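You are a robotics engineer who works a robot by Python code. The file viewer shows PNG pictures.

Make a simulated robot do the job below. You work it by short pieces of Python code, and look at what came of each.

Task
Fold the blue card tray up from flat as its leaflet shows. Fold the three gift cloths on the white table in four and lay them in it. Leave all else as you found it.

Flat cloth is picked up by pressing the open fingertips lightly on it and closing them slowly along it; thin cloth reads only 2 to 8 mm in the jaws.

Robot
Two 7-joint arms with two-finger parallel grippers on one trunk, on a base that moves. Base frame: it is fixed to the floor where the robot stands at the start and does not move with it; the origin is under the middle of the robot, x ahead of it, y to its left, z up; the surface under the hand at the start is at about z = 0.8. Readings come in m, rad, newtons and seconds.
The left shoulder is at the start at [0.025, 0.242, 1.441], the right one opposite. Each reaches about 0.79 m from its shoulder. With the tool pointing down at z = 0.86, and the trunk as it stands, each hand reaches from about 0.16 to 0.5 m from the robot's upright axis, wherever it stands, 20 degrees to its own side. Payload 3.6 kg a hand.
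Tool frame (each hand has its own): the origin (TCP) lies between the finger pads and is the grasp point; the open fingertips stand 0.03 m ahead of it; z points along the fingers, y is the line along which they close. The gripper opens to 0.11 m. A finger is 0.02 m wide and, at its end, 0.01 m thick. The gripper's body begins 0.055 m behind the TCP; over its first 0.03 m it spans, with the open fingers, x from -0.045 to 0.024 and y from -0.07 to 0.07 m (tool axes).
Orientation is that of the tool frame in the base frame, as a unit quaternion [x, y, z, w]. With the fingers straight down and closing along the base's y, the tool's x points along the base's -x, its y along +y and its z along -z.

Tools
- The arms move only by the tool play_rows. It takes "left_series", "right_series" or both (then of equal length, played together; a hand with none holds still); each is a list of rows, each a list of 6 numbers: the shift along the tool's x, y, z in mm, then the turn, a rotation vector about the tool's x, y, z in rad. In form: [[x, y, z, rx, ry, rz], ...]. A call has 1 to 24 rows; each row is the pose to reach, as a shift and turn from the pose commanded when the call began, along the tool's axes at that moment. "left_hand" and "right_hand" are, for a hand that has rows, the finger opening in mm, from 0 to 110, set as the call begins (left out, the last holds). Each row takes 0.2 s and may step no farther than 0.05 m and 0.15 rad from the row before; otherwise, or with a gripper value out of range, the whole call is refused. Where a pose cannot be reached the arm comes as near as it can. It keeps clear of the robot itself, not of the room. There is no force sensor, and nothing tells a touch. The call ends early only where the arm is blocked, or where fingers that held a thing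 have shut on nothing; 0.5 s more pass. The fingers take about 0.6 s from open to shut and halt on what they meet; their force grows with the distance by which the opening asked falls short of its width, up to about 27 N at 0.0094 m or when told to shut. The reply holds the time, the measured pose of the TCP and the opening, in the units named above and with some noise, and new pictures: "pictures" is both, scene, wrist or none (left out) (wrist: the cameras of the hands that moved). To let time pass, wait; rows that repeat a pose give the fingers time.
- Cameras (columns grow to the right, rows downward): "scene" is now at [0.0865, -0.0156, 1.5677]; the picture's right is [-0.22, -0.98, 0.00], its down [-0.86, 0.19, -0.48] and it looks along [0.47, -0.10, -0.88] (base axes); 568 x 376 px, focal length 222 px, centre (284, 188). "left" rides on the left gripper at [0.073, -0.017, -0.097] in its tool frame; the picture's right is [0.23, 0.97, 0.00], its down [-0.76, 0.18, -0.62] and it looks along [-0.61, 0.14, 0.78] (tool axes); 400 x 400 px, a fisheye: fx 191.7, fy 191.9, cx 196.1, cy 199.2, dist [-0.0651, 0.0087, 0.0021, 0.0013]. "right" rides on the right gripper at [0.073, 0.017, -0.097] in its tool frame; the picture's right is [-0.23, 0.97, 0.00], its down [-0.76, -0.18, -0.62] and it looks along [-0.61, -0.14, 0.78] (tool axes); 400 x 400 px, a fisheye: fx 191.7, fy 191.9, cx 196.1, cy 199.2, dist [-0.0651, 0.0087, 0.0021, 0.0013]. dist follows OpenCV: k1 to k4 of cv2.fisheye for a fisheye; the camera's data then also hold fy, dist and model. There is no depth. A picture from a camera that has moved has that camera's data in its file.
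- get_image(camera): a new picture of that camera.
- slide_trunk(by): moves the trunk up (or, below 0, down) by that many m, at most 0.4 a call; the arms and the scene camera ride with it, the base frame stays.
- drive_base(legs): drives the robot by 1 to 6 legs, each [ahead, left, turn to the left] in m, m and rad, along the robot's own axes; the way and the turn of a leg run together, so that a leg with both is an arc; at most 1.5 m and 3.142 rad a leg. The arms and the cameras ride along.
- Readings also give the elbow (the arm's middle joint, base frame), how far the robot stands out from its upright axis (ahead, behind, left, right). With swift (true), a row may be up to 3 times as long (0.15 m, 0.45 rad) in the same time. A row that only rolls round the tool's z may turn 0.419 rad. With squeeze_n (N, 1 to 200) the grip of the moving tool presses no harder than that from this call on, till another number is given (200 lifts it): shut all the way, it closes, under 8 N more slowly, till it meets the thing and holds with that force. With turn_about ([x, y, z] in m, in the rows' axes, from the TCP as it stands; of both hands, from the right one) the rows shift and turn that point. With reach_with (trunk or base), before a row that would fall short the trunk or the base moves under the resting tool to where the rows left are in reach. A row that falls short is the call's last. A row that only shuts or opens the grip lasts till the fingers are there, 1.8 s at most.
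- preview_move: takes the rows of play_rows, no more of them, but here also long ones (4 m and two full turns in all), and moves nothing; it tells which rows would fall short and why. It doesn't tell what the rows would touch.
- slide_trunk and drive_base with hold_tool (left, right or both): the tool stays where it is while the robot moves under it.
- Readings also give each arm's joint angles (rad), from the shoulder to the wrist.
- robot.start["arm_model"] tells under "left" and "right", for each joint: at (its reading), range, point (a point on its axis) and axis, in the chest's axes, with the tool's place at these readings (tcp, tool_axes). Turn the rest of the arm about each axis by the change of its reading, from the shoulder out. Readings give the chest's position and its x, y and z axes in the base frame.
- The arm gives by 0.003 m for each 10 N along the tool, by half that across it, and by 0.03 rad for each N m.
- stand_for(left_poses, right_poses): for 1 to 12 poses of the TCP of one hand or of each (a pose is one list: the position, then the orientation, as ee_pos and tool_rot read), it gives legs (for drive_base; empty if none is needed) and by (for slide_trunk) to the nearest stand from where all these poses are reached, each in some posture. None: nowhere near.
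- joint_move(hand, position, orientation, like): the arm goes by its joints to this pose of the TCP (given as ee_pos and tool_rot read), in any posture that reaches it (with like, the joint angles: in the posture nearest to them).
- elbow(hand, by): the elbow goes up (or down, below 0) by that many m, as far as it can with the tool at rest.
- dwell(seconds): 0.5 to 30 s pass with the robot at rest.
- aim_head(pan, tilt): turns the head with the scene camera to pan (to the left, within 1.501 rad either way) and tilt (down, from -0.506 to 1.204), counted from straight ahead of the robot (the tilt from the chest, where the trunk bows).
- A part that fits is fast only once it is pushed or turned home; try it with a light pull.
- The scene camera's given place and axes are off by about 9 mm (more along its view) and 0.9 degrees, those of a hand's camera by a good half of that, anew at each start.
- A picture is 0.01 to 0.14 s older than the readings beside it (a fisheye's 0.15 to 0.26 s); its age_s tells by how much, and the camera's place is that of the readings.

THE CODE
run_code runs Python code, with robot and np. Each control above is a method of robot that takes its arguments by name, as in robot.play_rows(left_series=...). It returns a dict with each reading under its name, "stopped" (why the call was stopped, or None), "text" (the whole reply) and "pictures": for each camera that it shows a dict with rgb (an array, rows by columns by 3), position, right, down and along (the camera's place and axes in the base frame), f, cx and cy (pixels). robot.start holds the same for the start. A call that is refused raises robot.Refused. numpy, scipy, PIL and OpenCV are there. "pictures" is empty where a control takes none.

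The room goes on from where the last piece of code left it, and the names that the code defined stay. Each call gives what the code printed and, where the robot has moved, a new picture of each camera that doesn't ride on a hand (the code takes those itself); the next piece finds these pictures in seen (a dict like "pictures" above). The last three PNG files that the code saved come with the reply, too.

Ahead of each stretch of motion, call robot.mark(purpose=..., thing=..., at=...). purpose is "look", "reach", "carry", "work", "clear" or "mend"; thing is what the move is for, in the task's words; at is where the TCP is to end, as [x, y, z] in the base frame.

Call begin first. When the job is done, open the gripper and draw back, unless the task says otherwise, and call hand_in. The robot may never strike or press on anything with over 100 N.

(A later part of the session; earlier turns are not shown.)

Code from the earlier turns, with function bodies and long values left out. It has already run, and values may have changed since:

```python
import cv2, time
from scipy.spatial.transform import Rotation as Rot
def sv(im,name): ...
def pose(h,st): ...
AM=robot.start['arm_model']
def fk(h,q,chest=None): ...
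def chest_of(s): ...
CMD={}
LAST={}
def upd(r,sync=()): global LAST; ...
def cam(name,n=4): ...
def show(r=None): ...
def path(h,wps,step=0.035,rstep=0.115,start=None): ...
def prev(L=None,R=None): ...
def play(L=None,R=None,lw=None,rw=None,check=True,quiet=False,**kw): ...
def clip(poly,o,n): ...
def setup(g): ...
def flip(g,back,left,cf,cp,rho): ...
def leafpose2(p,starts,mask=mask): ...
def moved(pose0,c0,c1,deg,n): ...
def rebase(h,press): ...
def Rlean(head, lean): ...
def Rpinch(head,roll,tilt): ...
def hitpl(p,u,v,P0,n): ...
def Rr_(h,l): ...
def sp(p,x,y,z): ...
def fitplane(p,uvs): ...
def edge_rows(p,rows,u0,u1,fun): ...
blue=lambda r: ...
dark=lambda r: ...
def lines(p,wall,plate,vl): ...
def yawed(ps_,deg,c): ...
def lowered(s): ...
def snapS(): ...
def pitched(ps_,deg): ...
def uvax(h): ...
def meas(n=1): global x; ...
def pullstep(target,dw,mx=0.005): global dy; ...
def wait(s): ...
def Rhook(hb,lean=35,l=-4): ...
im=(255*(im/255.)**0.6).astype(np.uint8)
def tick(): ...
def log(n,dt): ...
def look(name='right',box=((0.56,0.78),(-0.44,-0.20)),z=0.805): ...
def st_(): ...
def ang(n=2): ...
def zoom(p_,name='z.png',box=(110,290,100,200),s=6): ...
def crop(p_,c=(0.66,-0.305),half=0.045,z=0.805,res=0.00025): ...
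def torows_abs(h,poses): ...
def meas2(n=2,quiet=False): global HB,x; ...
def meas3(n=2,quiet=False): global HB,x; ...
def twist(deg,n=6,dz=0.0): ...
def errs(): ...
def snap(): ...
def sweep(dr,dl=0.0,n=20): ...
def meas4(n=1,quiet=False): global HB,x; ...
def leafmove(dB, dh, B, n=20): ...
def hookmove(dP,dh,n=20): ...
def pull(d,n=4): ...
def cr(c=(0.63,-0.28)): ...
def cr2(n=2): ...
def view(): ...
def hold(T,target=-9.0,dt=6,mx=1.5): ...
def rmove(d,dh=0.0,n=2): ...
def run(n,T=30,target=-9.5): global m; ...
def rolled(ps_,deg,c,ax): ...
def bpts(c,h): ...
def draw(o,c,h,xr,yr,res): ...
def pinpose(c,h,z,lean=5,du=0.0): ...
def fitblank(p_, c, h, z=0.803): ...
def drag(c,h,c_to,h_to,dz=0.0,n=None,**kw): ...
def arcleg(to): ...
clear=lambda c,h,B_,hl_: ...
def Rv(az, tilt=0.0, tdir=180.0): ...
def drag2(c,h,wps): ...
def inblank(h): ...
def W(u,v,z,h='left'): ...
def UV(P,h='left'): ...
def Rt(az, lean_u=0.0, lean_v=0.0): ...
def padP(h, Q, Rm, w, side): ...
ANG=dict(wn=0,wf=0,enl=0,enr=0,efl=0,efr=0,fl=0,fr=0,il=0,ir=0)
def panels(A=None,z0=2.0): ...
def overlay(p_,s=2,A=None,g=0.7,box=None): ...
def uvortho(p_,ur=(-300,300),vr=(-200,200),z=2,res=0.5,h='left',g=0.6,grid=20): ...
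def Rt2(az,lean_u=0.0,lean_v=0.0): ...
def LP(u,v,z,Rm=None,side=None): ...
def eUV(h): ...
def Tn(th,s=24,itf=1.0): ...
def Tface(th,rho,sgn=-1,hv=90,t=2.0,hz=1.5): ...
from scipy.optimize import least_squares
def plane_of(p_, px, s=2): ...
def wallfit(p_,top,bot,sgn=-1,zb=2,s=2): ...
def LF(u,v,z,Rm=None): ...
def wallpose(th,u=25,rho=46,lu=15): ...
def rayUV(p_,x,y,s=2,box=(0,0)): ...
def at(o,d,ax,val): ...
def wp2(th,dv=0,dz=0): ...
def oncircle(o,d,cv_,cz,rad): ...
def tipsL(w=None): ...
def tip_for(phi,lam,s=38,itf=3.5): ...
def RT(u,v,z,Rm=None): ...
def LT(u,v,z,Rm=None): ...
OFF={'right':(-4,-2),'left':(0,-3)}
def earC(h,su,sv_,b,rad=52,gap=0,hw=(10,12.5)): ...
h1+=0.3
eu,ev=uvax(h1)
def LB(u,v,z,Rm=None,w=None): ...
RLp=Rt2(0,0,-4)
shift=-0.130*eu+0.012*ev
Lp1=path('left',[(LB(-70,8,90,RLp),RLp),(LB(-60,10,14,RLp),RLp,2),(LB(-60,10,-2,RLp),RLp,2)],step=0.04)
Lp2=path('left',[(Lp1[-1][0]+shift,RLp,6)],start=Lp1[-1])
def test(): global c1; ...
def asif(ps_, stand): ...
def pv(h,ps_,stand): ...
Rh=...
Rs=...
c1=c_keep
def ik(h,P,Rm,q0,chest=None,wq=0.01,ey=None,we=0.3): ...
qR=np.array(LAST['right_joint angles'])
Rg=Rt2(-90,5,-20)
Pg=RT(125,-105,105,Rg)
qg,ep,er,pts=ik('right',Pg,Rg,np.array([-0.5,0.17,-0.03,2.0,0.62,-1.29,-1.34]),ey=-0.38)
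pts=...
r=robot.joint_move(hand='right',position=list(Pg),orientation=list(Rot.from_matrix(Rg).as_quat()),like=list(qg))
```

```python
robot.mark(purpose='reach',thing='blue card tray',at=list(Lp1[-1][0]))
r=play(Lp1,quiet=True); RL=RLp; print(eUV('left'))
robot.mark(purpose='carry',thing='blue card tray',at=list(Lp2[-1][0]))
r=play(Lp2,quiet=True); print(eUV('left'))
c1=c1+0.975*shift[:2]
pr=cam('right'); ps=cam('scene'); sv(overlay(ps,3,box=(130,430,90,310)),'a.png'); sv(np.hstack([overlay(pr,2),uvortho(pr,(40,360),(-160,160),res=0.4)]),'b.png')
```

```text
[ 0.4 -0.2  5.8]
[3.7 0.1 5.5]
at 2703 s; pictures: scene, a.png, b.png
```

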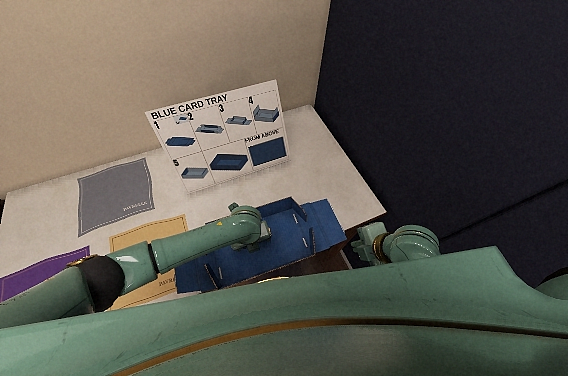

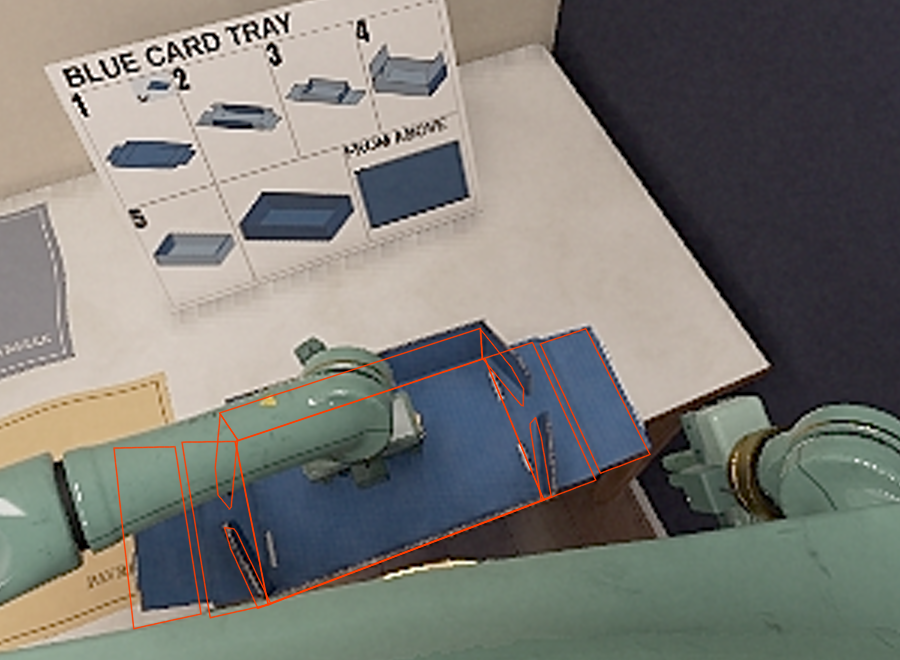

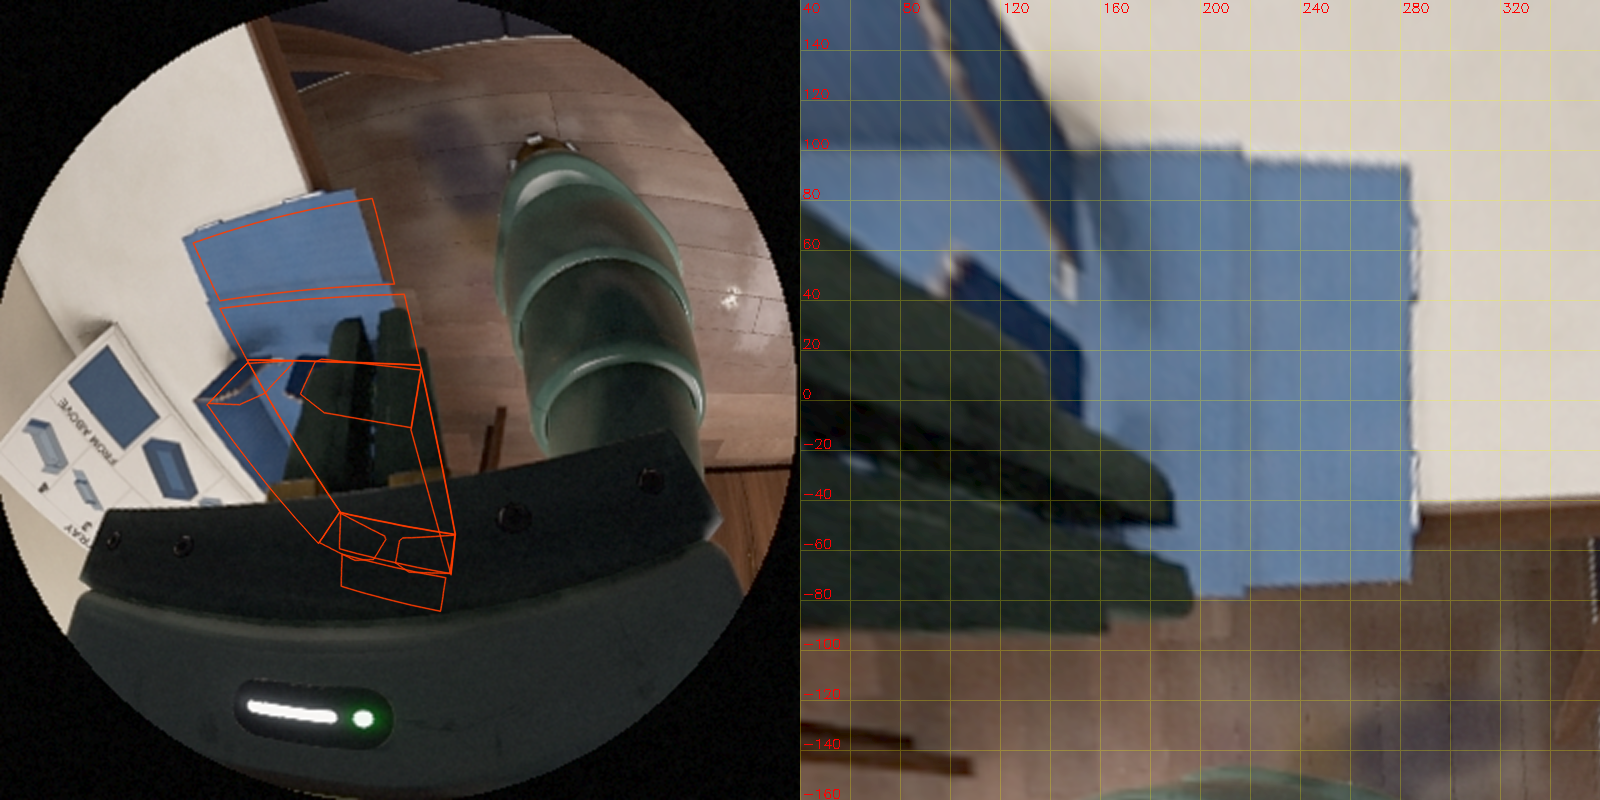

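```python
c1=c1+0.005*eu[:2]
RR=Rt2(-90,14,-38)
Rp=path('right',[(RT(255,-106,20),RR),(RT(255,-101,-26),RR,2),(RT(255,-71,-27),RR,2)])
print(prev(None,Rp+path('right',[(RT(250,-64,30),RR),(RT(155,-58,47),RR)],start=Rp[-1])))
robot.mark(purpose='reach',thing='blue card tray, right end wall',at=list(Rp[-1][0]))
r=play(path('left',[(CMD['left'][0]+0.003*eu-np.array([0,0,0.001]),RL,1)]),Rp,quiet=True); print(eUV('left'),eUV('right'),LAST['right_elbow'])
pr=cam('right'); sv(np.hstack([overlay(pr,2),uvortho(pr,(40,360),(-160,160),res=0.4)]),'b.png')
```

```text
every row is in reach
[0.8 0.1 6.4] [-0.5  0.2 -0. ] [-0.0391, -0.453, 1.1319]
at 2705 s; pictures: scene, b.png
```

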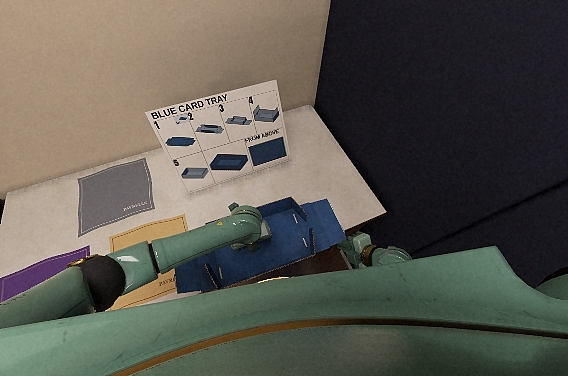

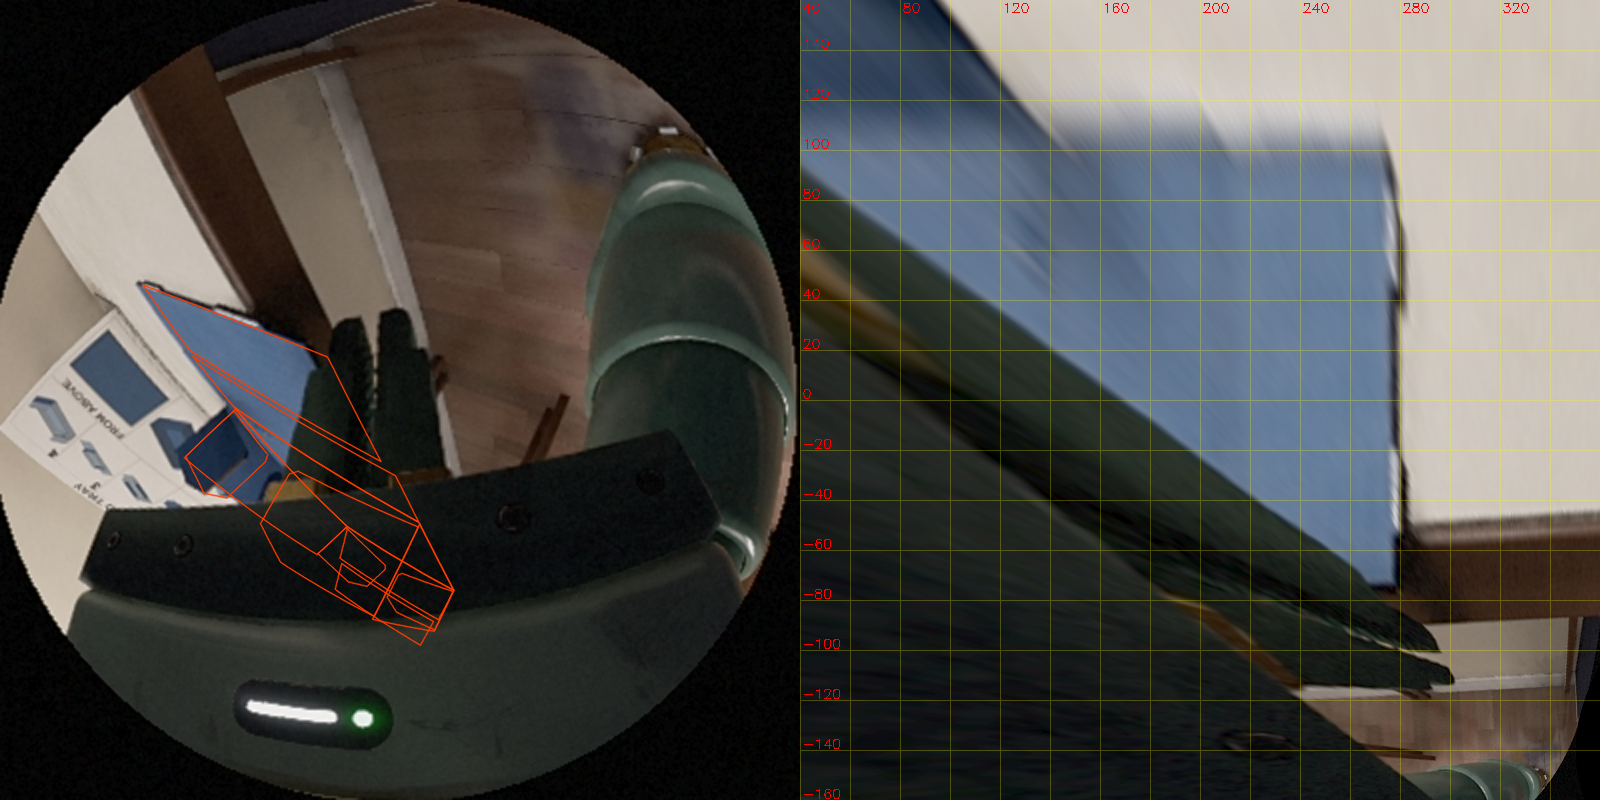

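```python
Rp=path('right',[(RT(255,-68.5,-14),RR,1),(RT(253,-66.5,6),RR,1),(RT(247,-63,28),RR,1)])
robot.mark(purpose='work',thing='blue card tray, right end wall',at=list(RT(158,-58,47)))
r=play(None,Rp,quiet=True); print(eUV('left'),eUV('right'))
ANG['fr']=20; ANG['ir']=12
pr=cam('right'); sv(overlay(pr,2),'b.png'); ps=cam('scene'); sv(overlay(ps,3,box=(130,430,90,310)),'a.png')
```

```text
[1.6 0.9 6.3] [-0.8 -2.3 -1. ]
at 2706 s; pictures: scene, b.png, a.png
```

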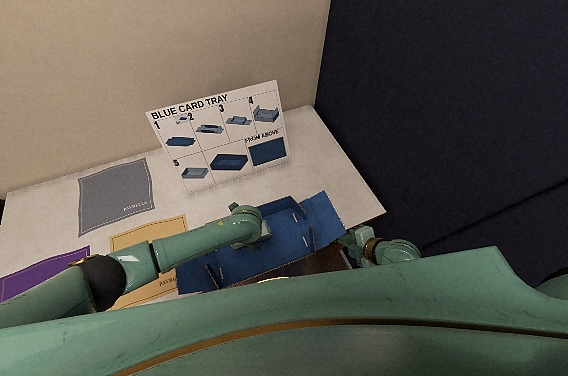

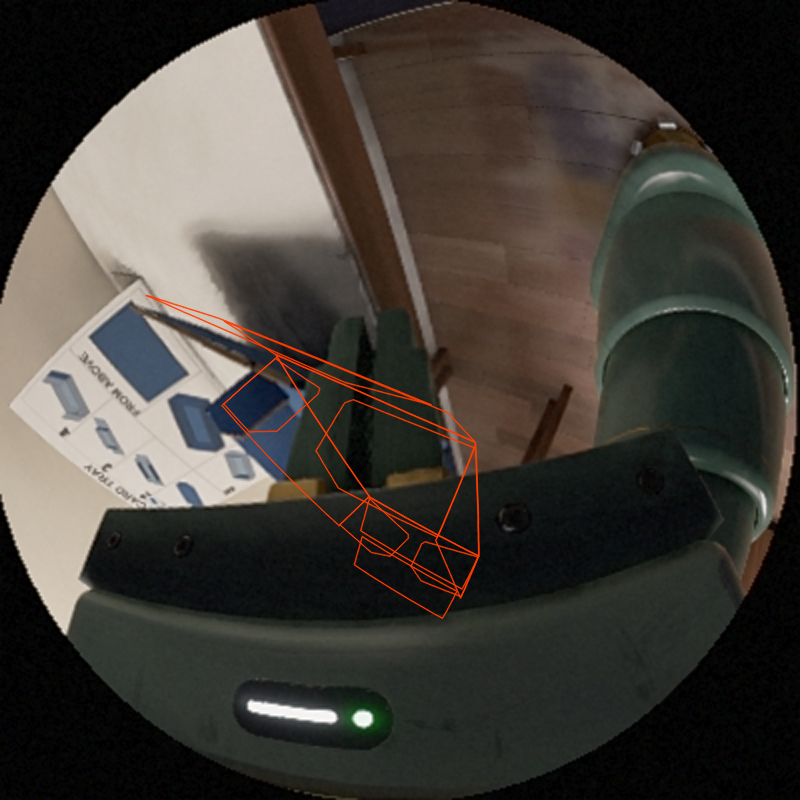

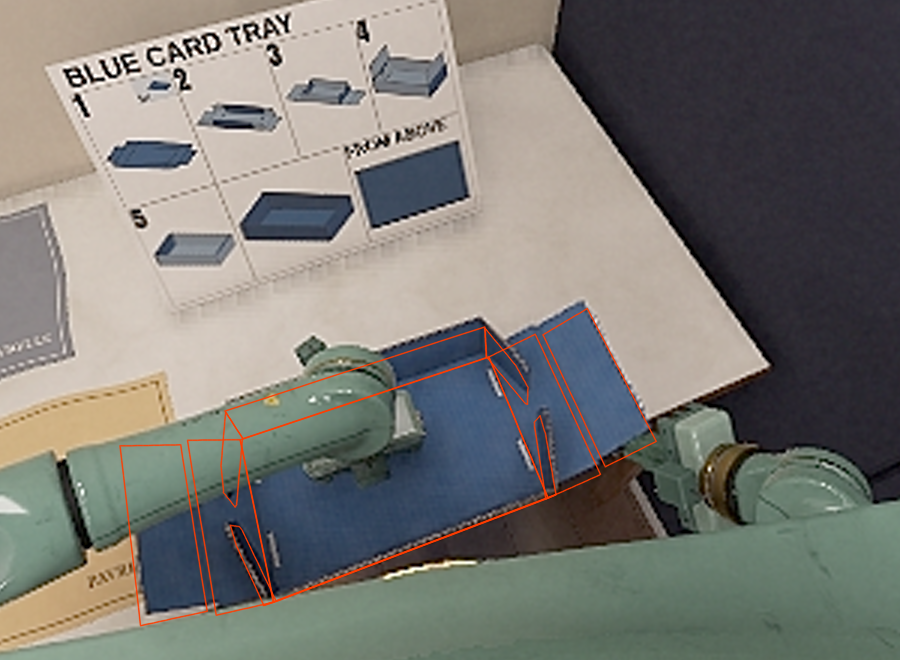

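```python
h1+=0.8; eu,ev=uvax(h1); c1=c1+0.001*ev[:2]-0.002*eu[:2]
Rp=path('right',[(RT(u,v,z),RR,1) for u,v,z in ((228,-69,38),(206,-68,42),(185,-66,44),(168,-64,45),(157,-63,45))])
r=play(None,Rp,quiet=True); print(eUV('left'),eUV('right'))
ANG['fr']=92; ANG['ir']=0; ANG['enr']=90; ANG['efr']=90
pr=cam('right'); sv(overlay(pr,2),'b.png'); ps=cam('scene'); sv(overlay(ps,3,box=(130,430,90,310)),'a.png')
```

```text
[1.5 1.3 6.3] [1.8 0.1 1. ]
at 2708 s; pictures: scene, b.png, a.png
```

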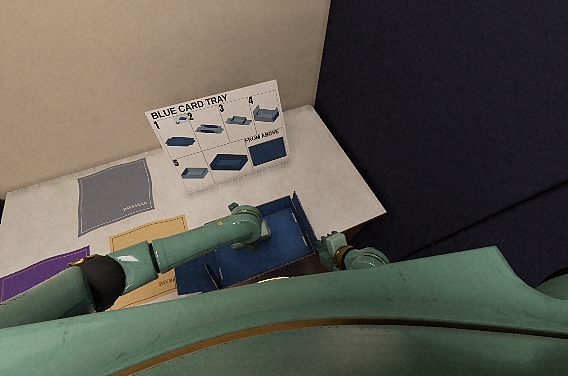

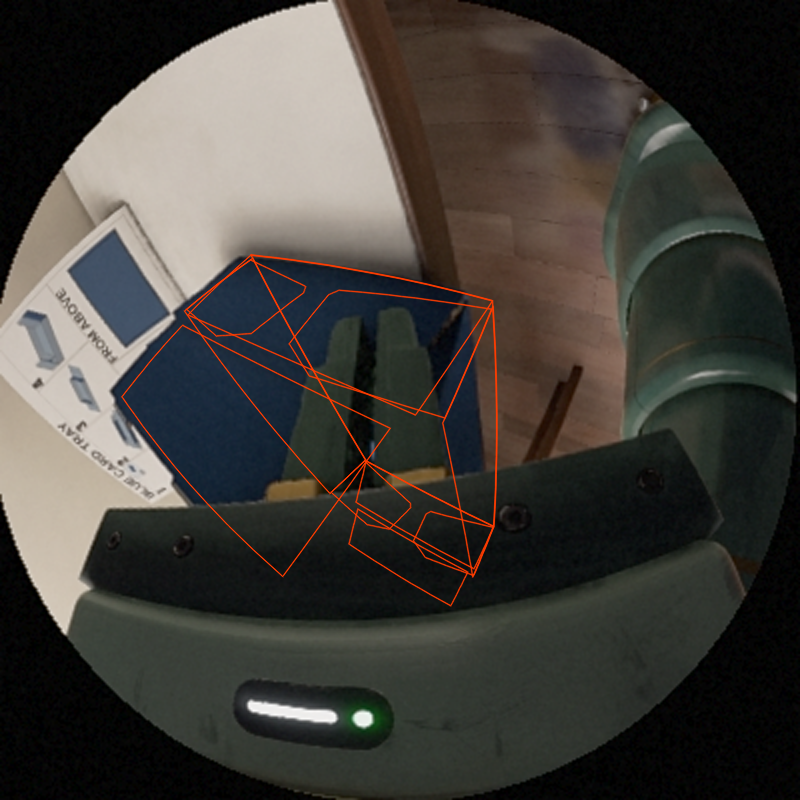

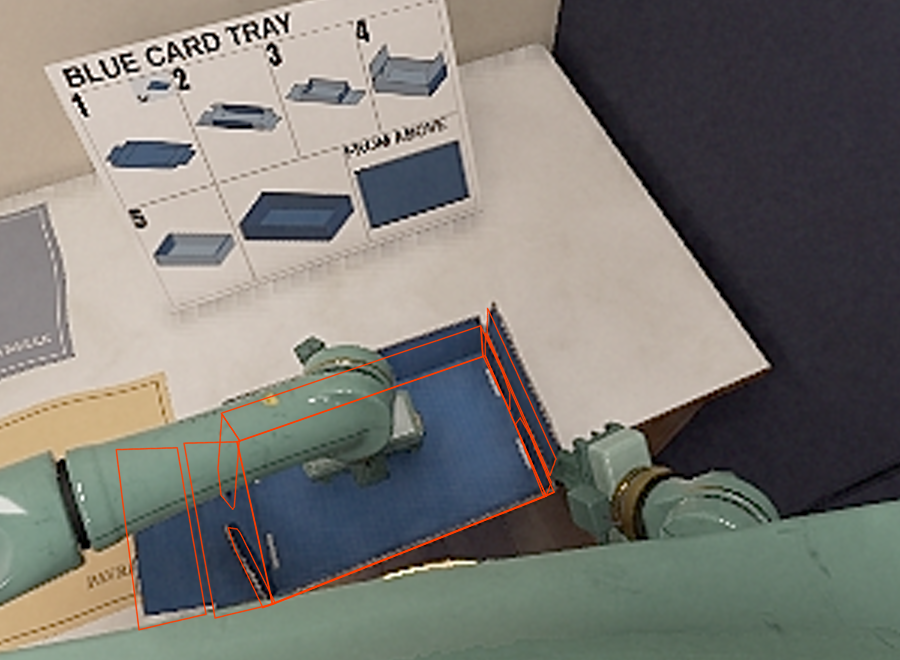

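```python
r=play(None,path('right',[(RT(152,-63,45),RR,1)]),quiet=True); print(eUV('left'),eUV('right'))
wait(1.5)
Rp=path('right',[(RT(190,-66,42),RR,1),(RT(230,-70,42),RR,1),(RT(268,-74,48),RR,1)],step=0.05)
robot.mark(purpose='clear',thing='blue card tray, right end wall',at=list(Rp[-1][0]))
r=play(None,Rp,quiet=True); print(eUV('left'),eUV('right'),LAST['right_elbow'])
ANG['fr']=45; ANG['enr']=77; ANG['efr']=77
c1=c1+0.060*ev[:2]
def HP(h,su,sA,zA,lam,w,v=0.0):
    # pose with the inner finger's pad tip edge sA inside the outer crease, at height zA; closing along u, leaned outward by lam
    Rm=Rt2(0,su*lam,0); return (padP(h,W(su*(147-sA)+OFF[h][0],v+OFF[h][1],zA,h),Rm,w,-su*eu),Rm)
OFF['right']=(0,4)
Rp=path('right',[HP('right',1,-112,78,30,50)],rstep=0.14)
Lp=path('left',[(CMD['left'][0]+0.062*ev,RL,5)])
print(len(Rp),prev(Lp,Rp))
q=np.array(LAST['right_joint angles'])
for P,Rm in Rp[::2]+[Rp[-1]]:
    q,ep,er,pts=ik('right',P,Rm,q); print(np.round(q,2),np.round(pts[3],2),np.round(pts[5],2),UV(P+0.03*Rm[:,2],'right'))
```

```text
[1.5 1.  6.4] [ 2.4 -0.5  0.9]
[1.5 1.  6.3] [ 0.4 -0.5  0.4] [-0.0749, -0.4599, 1.1529]
11 every row is in reach
[-0.43  0.61 -0.28  1.79  0.95 -0.62 -1.7 ] [-0.05 -0.49  1.16] [ 0.2  -0.44  1.02] [ 268.1 -120.7   49.8]
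[-0.24  0.71 -0.4   1.71  1.22 -0.72 -1.97] [-0.01 -0.52  1.16] [ 0.25 -0.46  1.03] [268.8 -94.9  53.1]
[-0.06  0.72 -0.48  1.6   1.45 -0.91 -2.23] [ 0.04 -0.52  1.16] [ 0.29 -0.48  1.03] [270.3 -69.7  56.4]
[ 0.13  0.68 -0.54  1.46  1.59 -1.13 -2.44] [ 0.08 -0.52  1.16] [ 0.35 -0.49  1.04] [272.7 -45.   59.5]
[ 0.31  0.62 -0.6   1.29  1.68 -1.35 -2.62] [ 0.13 -0.51  1.16] [ 0.4  -0.49  1.05] [276.2 -20.5  62.5]
[ 0.49  0.53 -0.66  1.09  1.72 -1.54 -2.8 ] [ 0.18 -0.49  1.16] [ 0.45 -0.49  1.06] [280.7   4.   65.5]
[ 0.49  0.53 -0.66  1.09  1.72 -1.54 -2.8 ] [ 0.18 -0.49  1.16] [ 0.45 -0.49  1.06] [280.7   4.   65.5]
at 2711 s; pictures: scene
```

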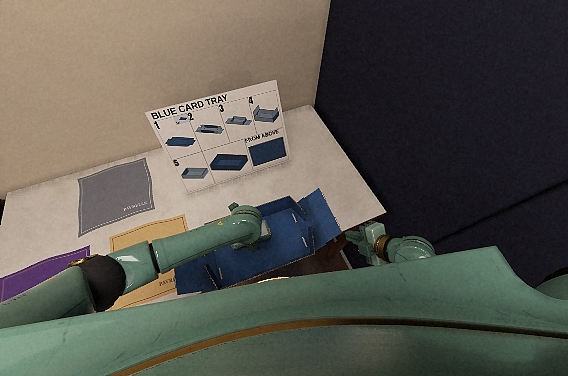

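```python
c1=c1-0.024*eu[:2]
Rm=Rt2(-45,10,-14)
Rp=path('right',[(RT(272,-45,58,Rm),Rm),HP('right',1,-106,80,24,50)],rstep=0.14)
Lp=path('left',[(CMD['left'][0]+0.062*ev-0.026*eu,RL,5)])
print(len(Rp),prev(Lp,Rp))
q=np.array(LAST['right_joint angles'])
for P,Rm in Rp:
    q,ep,er,pts=ik('right',P,Rm,q); print(np.round(q,2),np.round(pts[3],2),np.round(pts[5],2),UV(P+0.03*Rm[:,2],'right'))
```

```text
12 every row is in reach
[-0.43  0.54 -0.24  1.83  0.84 -0.75 -1.59] [-0.05 -0.47  1.15] [ 0.21 -0.43  1.03] [ 288.  -119.1   49.5]
[-0.34  0.56 -0.3   1.83  0.85 -0.89 -1.59] [-0.03 -0.48  1.14] [ 0.24 -0.42  1.04] [ 284.2 -104.3   51. ]
[-0.24  0.57 -0.36  1.81  0.88 -1.02 -1.6 ] [-0.01 -0.48  1.14] [ 0.26 -0.42  1.05] [280.8 -89.5  52.6]
[-0.13  0.56 -0.42  1.78  0.91 -1.15 -1.62] [ 0.02 -0.48  1.13] [ 0.29 -0.41  1.06] [277.6 -74.7  54.3]
[-0.03  0.55 -0.48  1.74  0.94 -1.28 -1.65] [ 0.05 -0.48  1.13] [ 0.32 -0.4   1.06] [274.7 -59.9  56.1]
[ 0.07  0.52 -0.53  1.7   0.97 -1.4  -1.68] [ 0.08 -0.48  1.13] [ 0.35 -0.39  1.07] [272. -45.  58.]
[ 0.12  0.54 -0.55  1.64  1.07 -1.4  -1.84] [ 0.09 -0.48  1.13] [ 0.36 -0.4   1.07] [272.3 -36.4  59.9]
[ 0.18  0.54 -0.56  1.58  1.18 -1.41 -2.  ] [ 0.1  -0.49  1.13] [ 0.38 -0.41  1.07] [272.7 -28.   61.8]
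[ 0.24  0.53 -0.57  1.52  1.27 -1.45 -2.16] [ 0.12 -0.49  1.14] [ 0.39 -0.42  1.07] [273.2 -19.8  63.8]
[ 0.3   0.52 -0.58  1.44  1.36 -1.49 -2.31] [ 0.14 -0.49  1.14] [ 0.41 -0.43  1.07] [273.9 -11.8  65.8]
[ 0.36  0.5  -0.59  1.35  1.44 -1.55 -2.46] [ 0.15 -0.48  1.14] [ 0.43 -0.44  1.07] [274.8  -3.8  67.8]
[ 0.42  0.47 -0.6   1.25  1.51 -1.61 -2.6 ] [ 0.17 -0.48  1.15] [ 0.45 -0.44  1.07] [275.8   4.   69.8]
at 2711 s; pictures: scene
```

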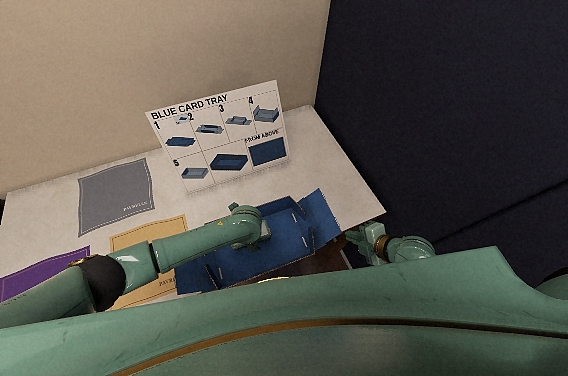

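```python
Rm=Rt2(-45,10,-14)
Rp=path('right',[(RT(286,-45,58,Rm),Rm),HP('right',1,-112,80,24,50)],rstep=0.14)
robot.mark(purpose='reach',thing='blue card tray, right inner wall',at=list(Rp[-1][0]))
r=play(Lp,Rp,rw=50,quiet=True); print(eUV('left'),eUV('right'),LAST['right_elbow'],LAST['stands out'])
pr=cam('right'); pl=cam('left'); sv(np.hstack([overlay(pl,2),overlay(pr,2)]),'b.png'); ps=cam('scene'); sv(overlay(ps,3,box=(130,430,90,310)),'a.png')
```

```text
[ 3.8 -1.7  5.7] [-0.2  0.3 -0.6] [0.1769, -0.488, 1.1549] [0.52, 0.31, 0.38, 0.46]
at 2714 s; pictures: scene, b.png, a.png
```

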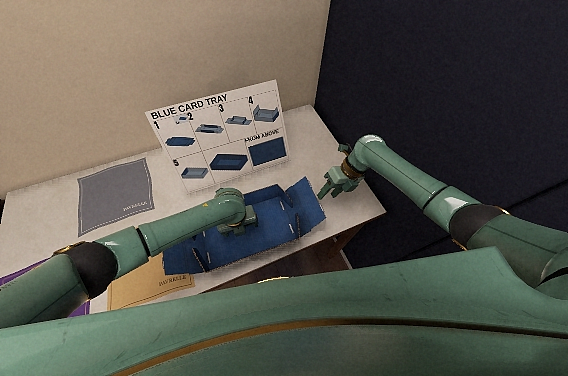

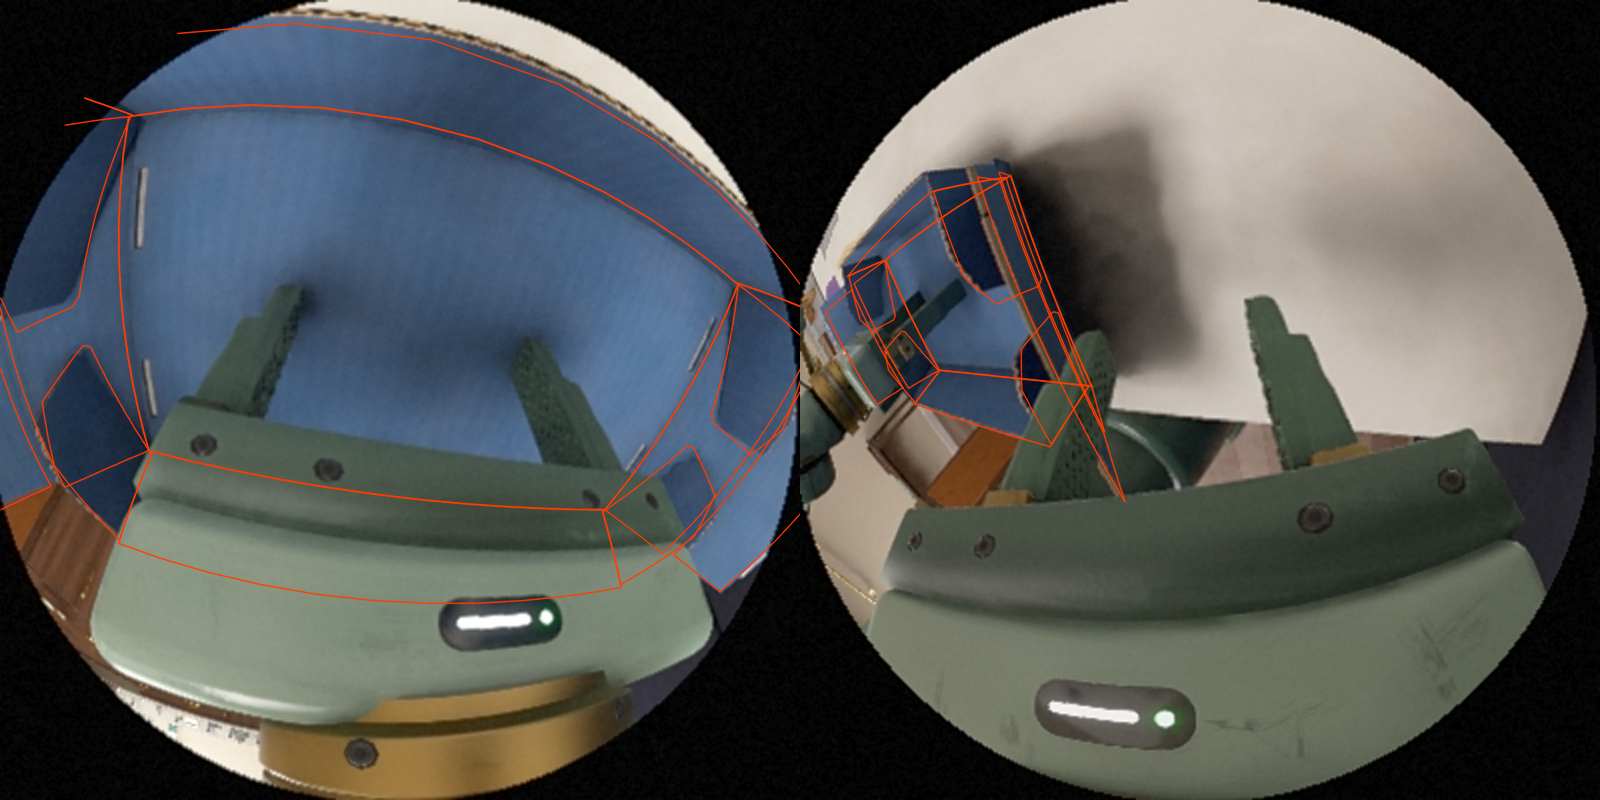

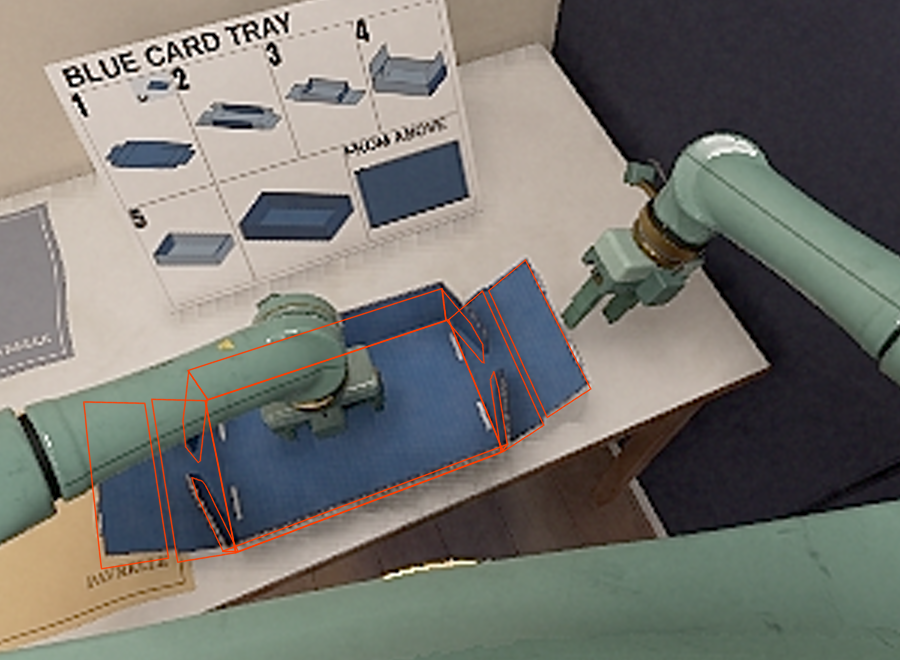

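```python
OFF['right']=(-2,8)
P,Rm=pose('left',LAST); Bt=UV(P+Rm@np.array([0,np.sign(Rm[:,1]@-eu)*0.045,0.03])); print(Bt)
RL=Rt2(0,-12,-4); Lp=path('left',[(LB(Bt[0],Bt[1],-1.5),RL,3)])
Rp=path('right',[HP('right',1,s,z,l,50)+(1,) for s,z,l in ((-90,85,24),(-59,95,25),(-26,102,26),(2,100,27),(22,89,28))],step=0.04)
robot.mark(purpose='work',thing='blue card tray, right inner wall',at=list(HP('right',1,41,28,0,50)[0]))
r=play(Lp,Rp,quiet=True); print(eUV('left'),eUV('right'),LAST['right_elbow'])
ANG['fr']=92; ANG['ir']=45; ANG['enr']=92; ANG['efr']=92
pr=cam('right'); pl=cam('left'); sv(np.hstack([overlay(pl,2),overlay(pr,2)]),'b.png'); ps=cam('scene'); sv(overlay(ps,3,box=(130,430,90,310)),'a.png')
```

```text
[-61.2  10.3   2.5]
[0.8 0.4 4.1] [0.1 1.3 0.5] [0.188, -0.4329, 1.132]
at 2716 s; pictures: scene, b.png, a.png
```

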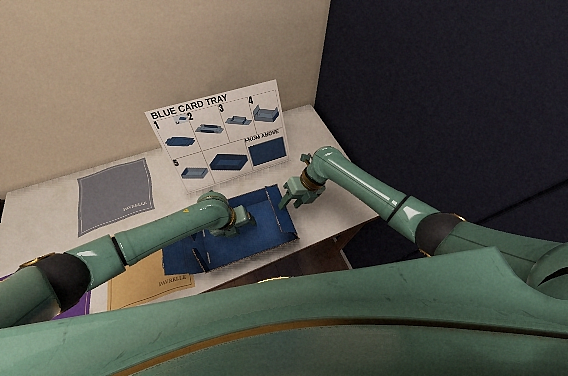

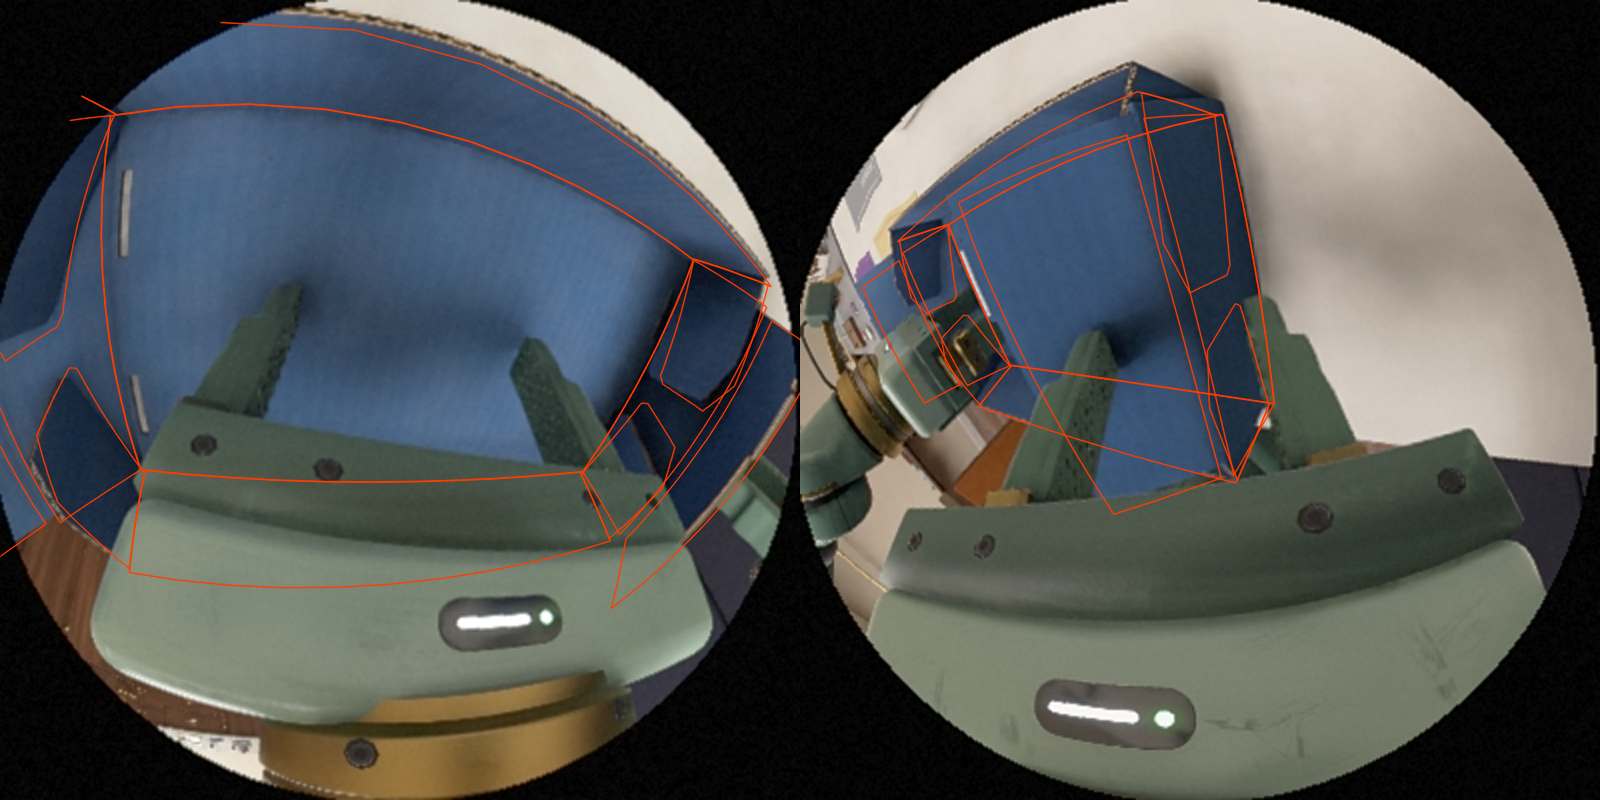

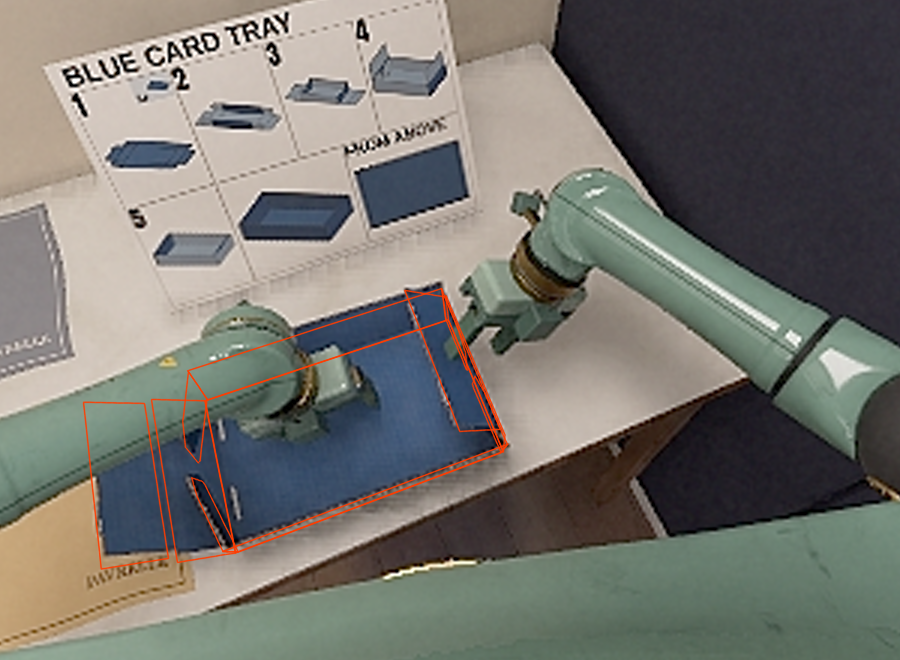

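```python
Rp=path('right',[HP('right',1,s,z,l,50)+(1,) for s,z,l in ((34,75,28),(40.5,66,28),(43,56,21))],step=0.04,rstep=0.145)
r=play(None,Rp,quiet=True); print(eUV('left'),eUV('right'),LAST['right_width'])
ANG['fr']=90; ANG['ir']=104; ANG['enr']=90; ANG['efr']=90
pr=cam('right'); pl=cam('left'); sv(np.hstack([overlay(pl,2),overlay(pr,2)]),'b.png')
im=cv2.resize(pl['rgb'][110:320,270:400],None,fx=4,fy=4,interpolation=cv2.INTER_CUBIC); sv((255*(im/255.)**0.45).astype(np.uint8),'a.png')
```

```text
extra {'stopped in row 3 (right hand)': 'the arm was blocked; the commanded pose is now the measured one'}
!! stopped in row 3 (right hand): the arm was blocked; the commanded pose is now the measured one
left [ 0.4406 -0.0528  0.8411] err mm [1.6 0.2 4. ] rot err [0.037 0.007 0.005] w 0.0898 elbow [0.3179, 0.2179, 1.1512] q [0.574, 0.414, -1.351, 1.393, 1.0, -1.203, -1.562]
right [ 0.4508 -0.2175  0.8949] err mm [ 5.1 -5.2 16.9] rot err [ 0.073 -0.008  0.002] w 0.05 elbow [0.196, -0.4161, 1.1311] q [0.449, 0.271, -0.806, 1.297, 1.333, -1.496, -2.358]
t 2717.3 stopped stopped in row 3 (right hand): the arm was blocked; the commanded pose is now the measured one base [0.0784, -0.0879, -0.163] out [0.5, 0.31, 0.41, 0.38] chest [0.0834, -0.0894, 1.4013]
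Traceback (most recent call last):
  File "code264", line 2, in <module>
    r=play(None,Rp,quiet=True); print(eUV('left'),eUV('right'),LAST['right_width'])
  File "code14", line 19, in play
    print('!!',r['stopped']); show(); raise RuntimeError('stopped')
                                      ^^^^^^^^^^^^^^^^^^^^^^^^^^^^^
RuntimeError: stopped
at 2717 s; pictures: scene
```

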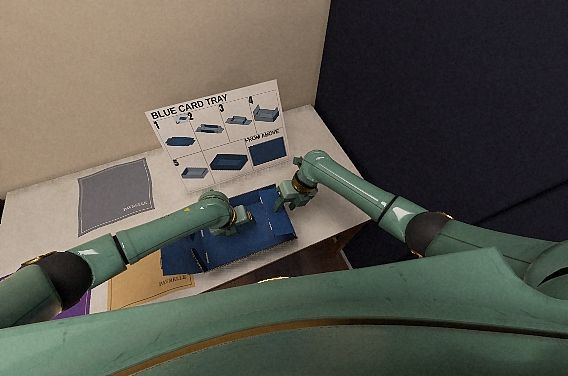

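```python
upd(LAST,('right',))
P,Rm=pose('right',LAST); sA=np.sign(Rm[:,1]@-eu)
print('A',UV(P+Rm@np.array([0,sA*0.025,0.03]),'right'),'B',UV(P+Rm@np.array([0,-sA*0.025,0.03]),'right'))
ANG['fr']=90; ANG['ir']=80; ANG['enr']=90; ANG['efr']=90
pr=cam('right'); pl=cam('left',8); ps=cam('scene'); sv(np.hstack([overlay(pl,2),overlay(pr,2)]),'b.png')
def zoomim(p_,box,s=4,g=0.45):
    im=cv2.resize(p_['rgb'][box[2]:box[3],box[0]:box[1]],None,fx=s,fy=s,interpolation=cv2.INTER_CUBIC); return (255*(im/255.)**g).astype(np.uint8)
sv(np.hstack([zoomim(pl,(270,400,110,320)),zoomim(pr,(60,260,10,220),g=0.55)]),'a.png'); sv(zoomim(ps,(240,330,160,260),8,0.55),'c.png')
```

```text
A [106.1  13.1  75.4] B [151.3  13.4  54.1]
at 2717 s; pictures: b.png, a.png, c.png
```

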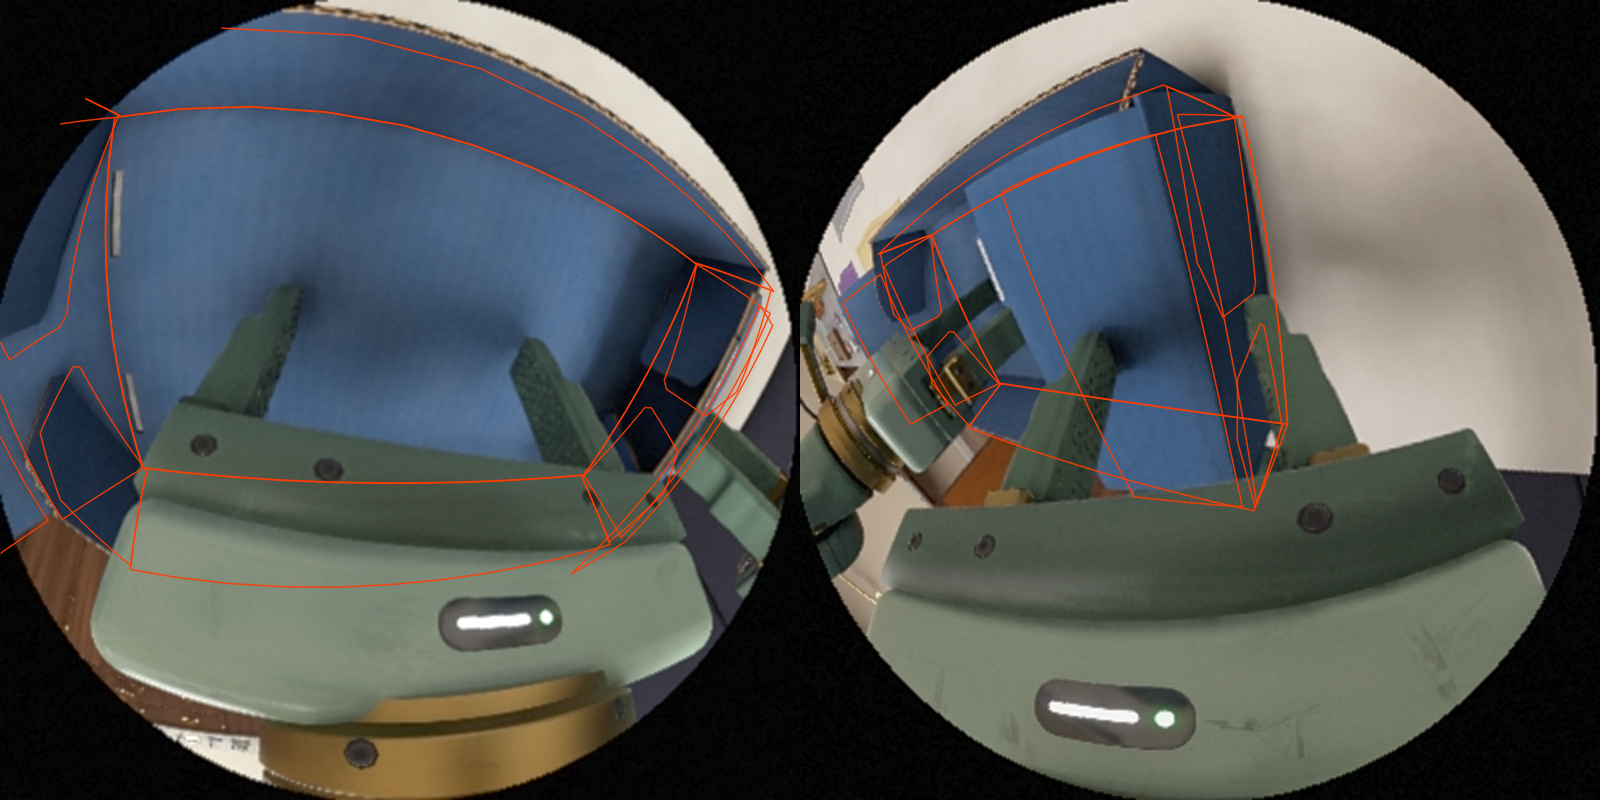

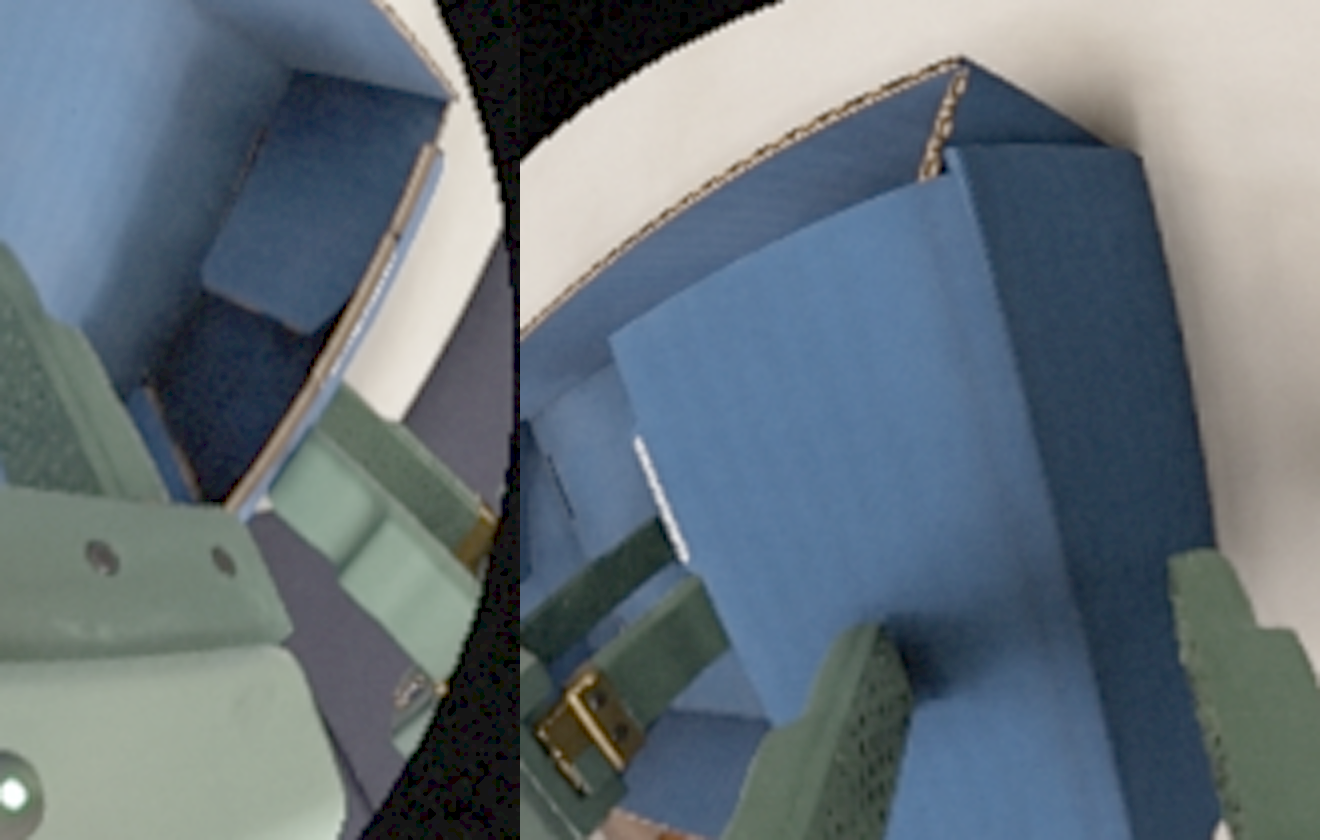

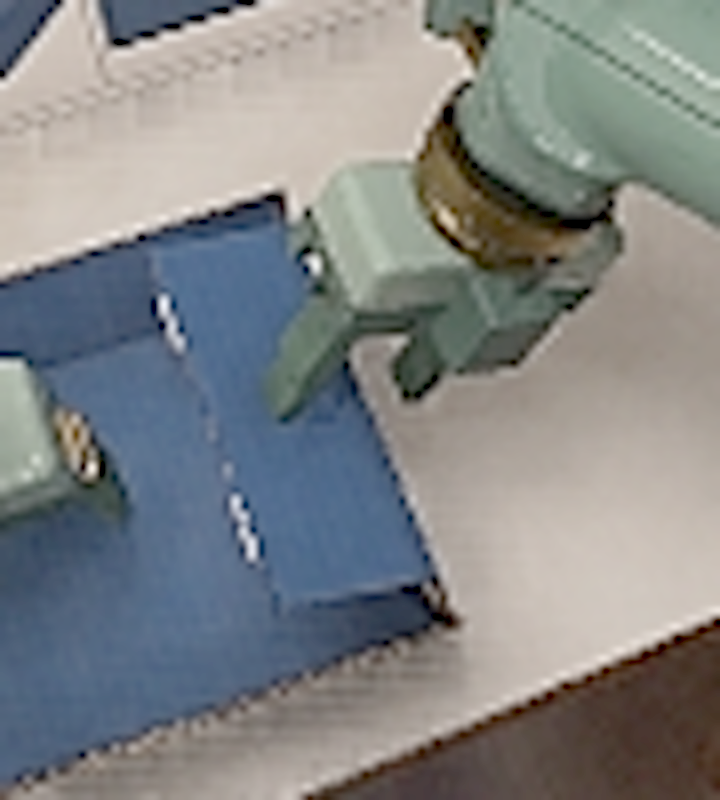

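```python
OFF['right']=(-3,8)
Rp=path('right',[HP('right',1,s,z,l,50)+(1,) for s,z,l in ((26,88,27),(12,106,28))],step=0.04,rstep=0.145)
robot.mark(purpose='mend',thing='blue card tray, right inner wall',at=list(Rp[-1][0]))
r=play(None,Rp,quiet=True); print(eUV('left'),eUV('right'),LAST['right_width'])
ANG['fr']=85; ANG['ir']=35; ANG['enr']=86; ANG['efr']=86; ANG['wf']=76
def views(name='b.png',zl=(270,400,110,320),zr=(60,260,10,220)):
    global pl,pr
    pr=cam('right'); pl=cam('left',6); sv(np.hstack([overlay(pl,2),overlay(pr,2)]),name)
    sv(np.hstack([zoomim(pl,zl),zoomim(pr,zr,g=0.55)]),'a.png')
views()
```

```text
[-0.3  2.4  4. ] [ 2.7 -2.  -1.4] 0.0497
at 2719 s; pictures: scene, b.png, a.png
```

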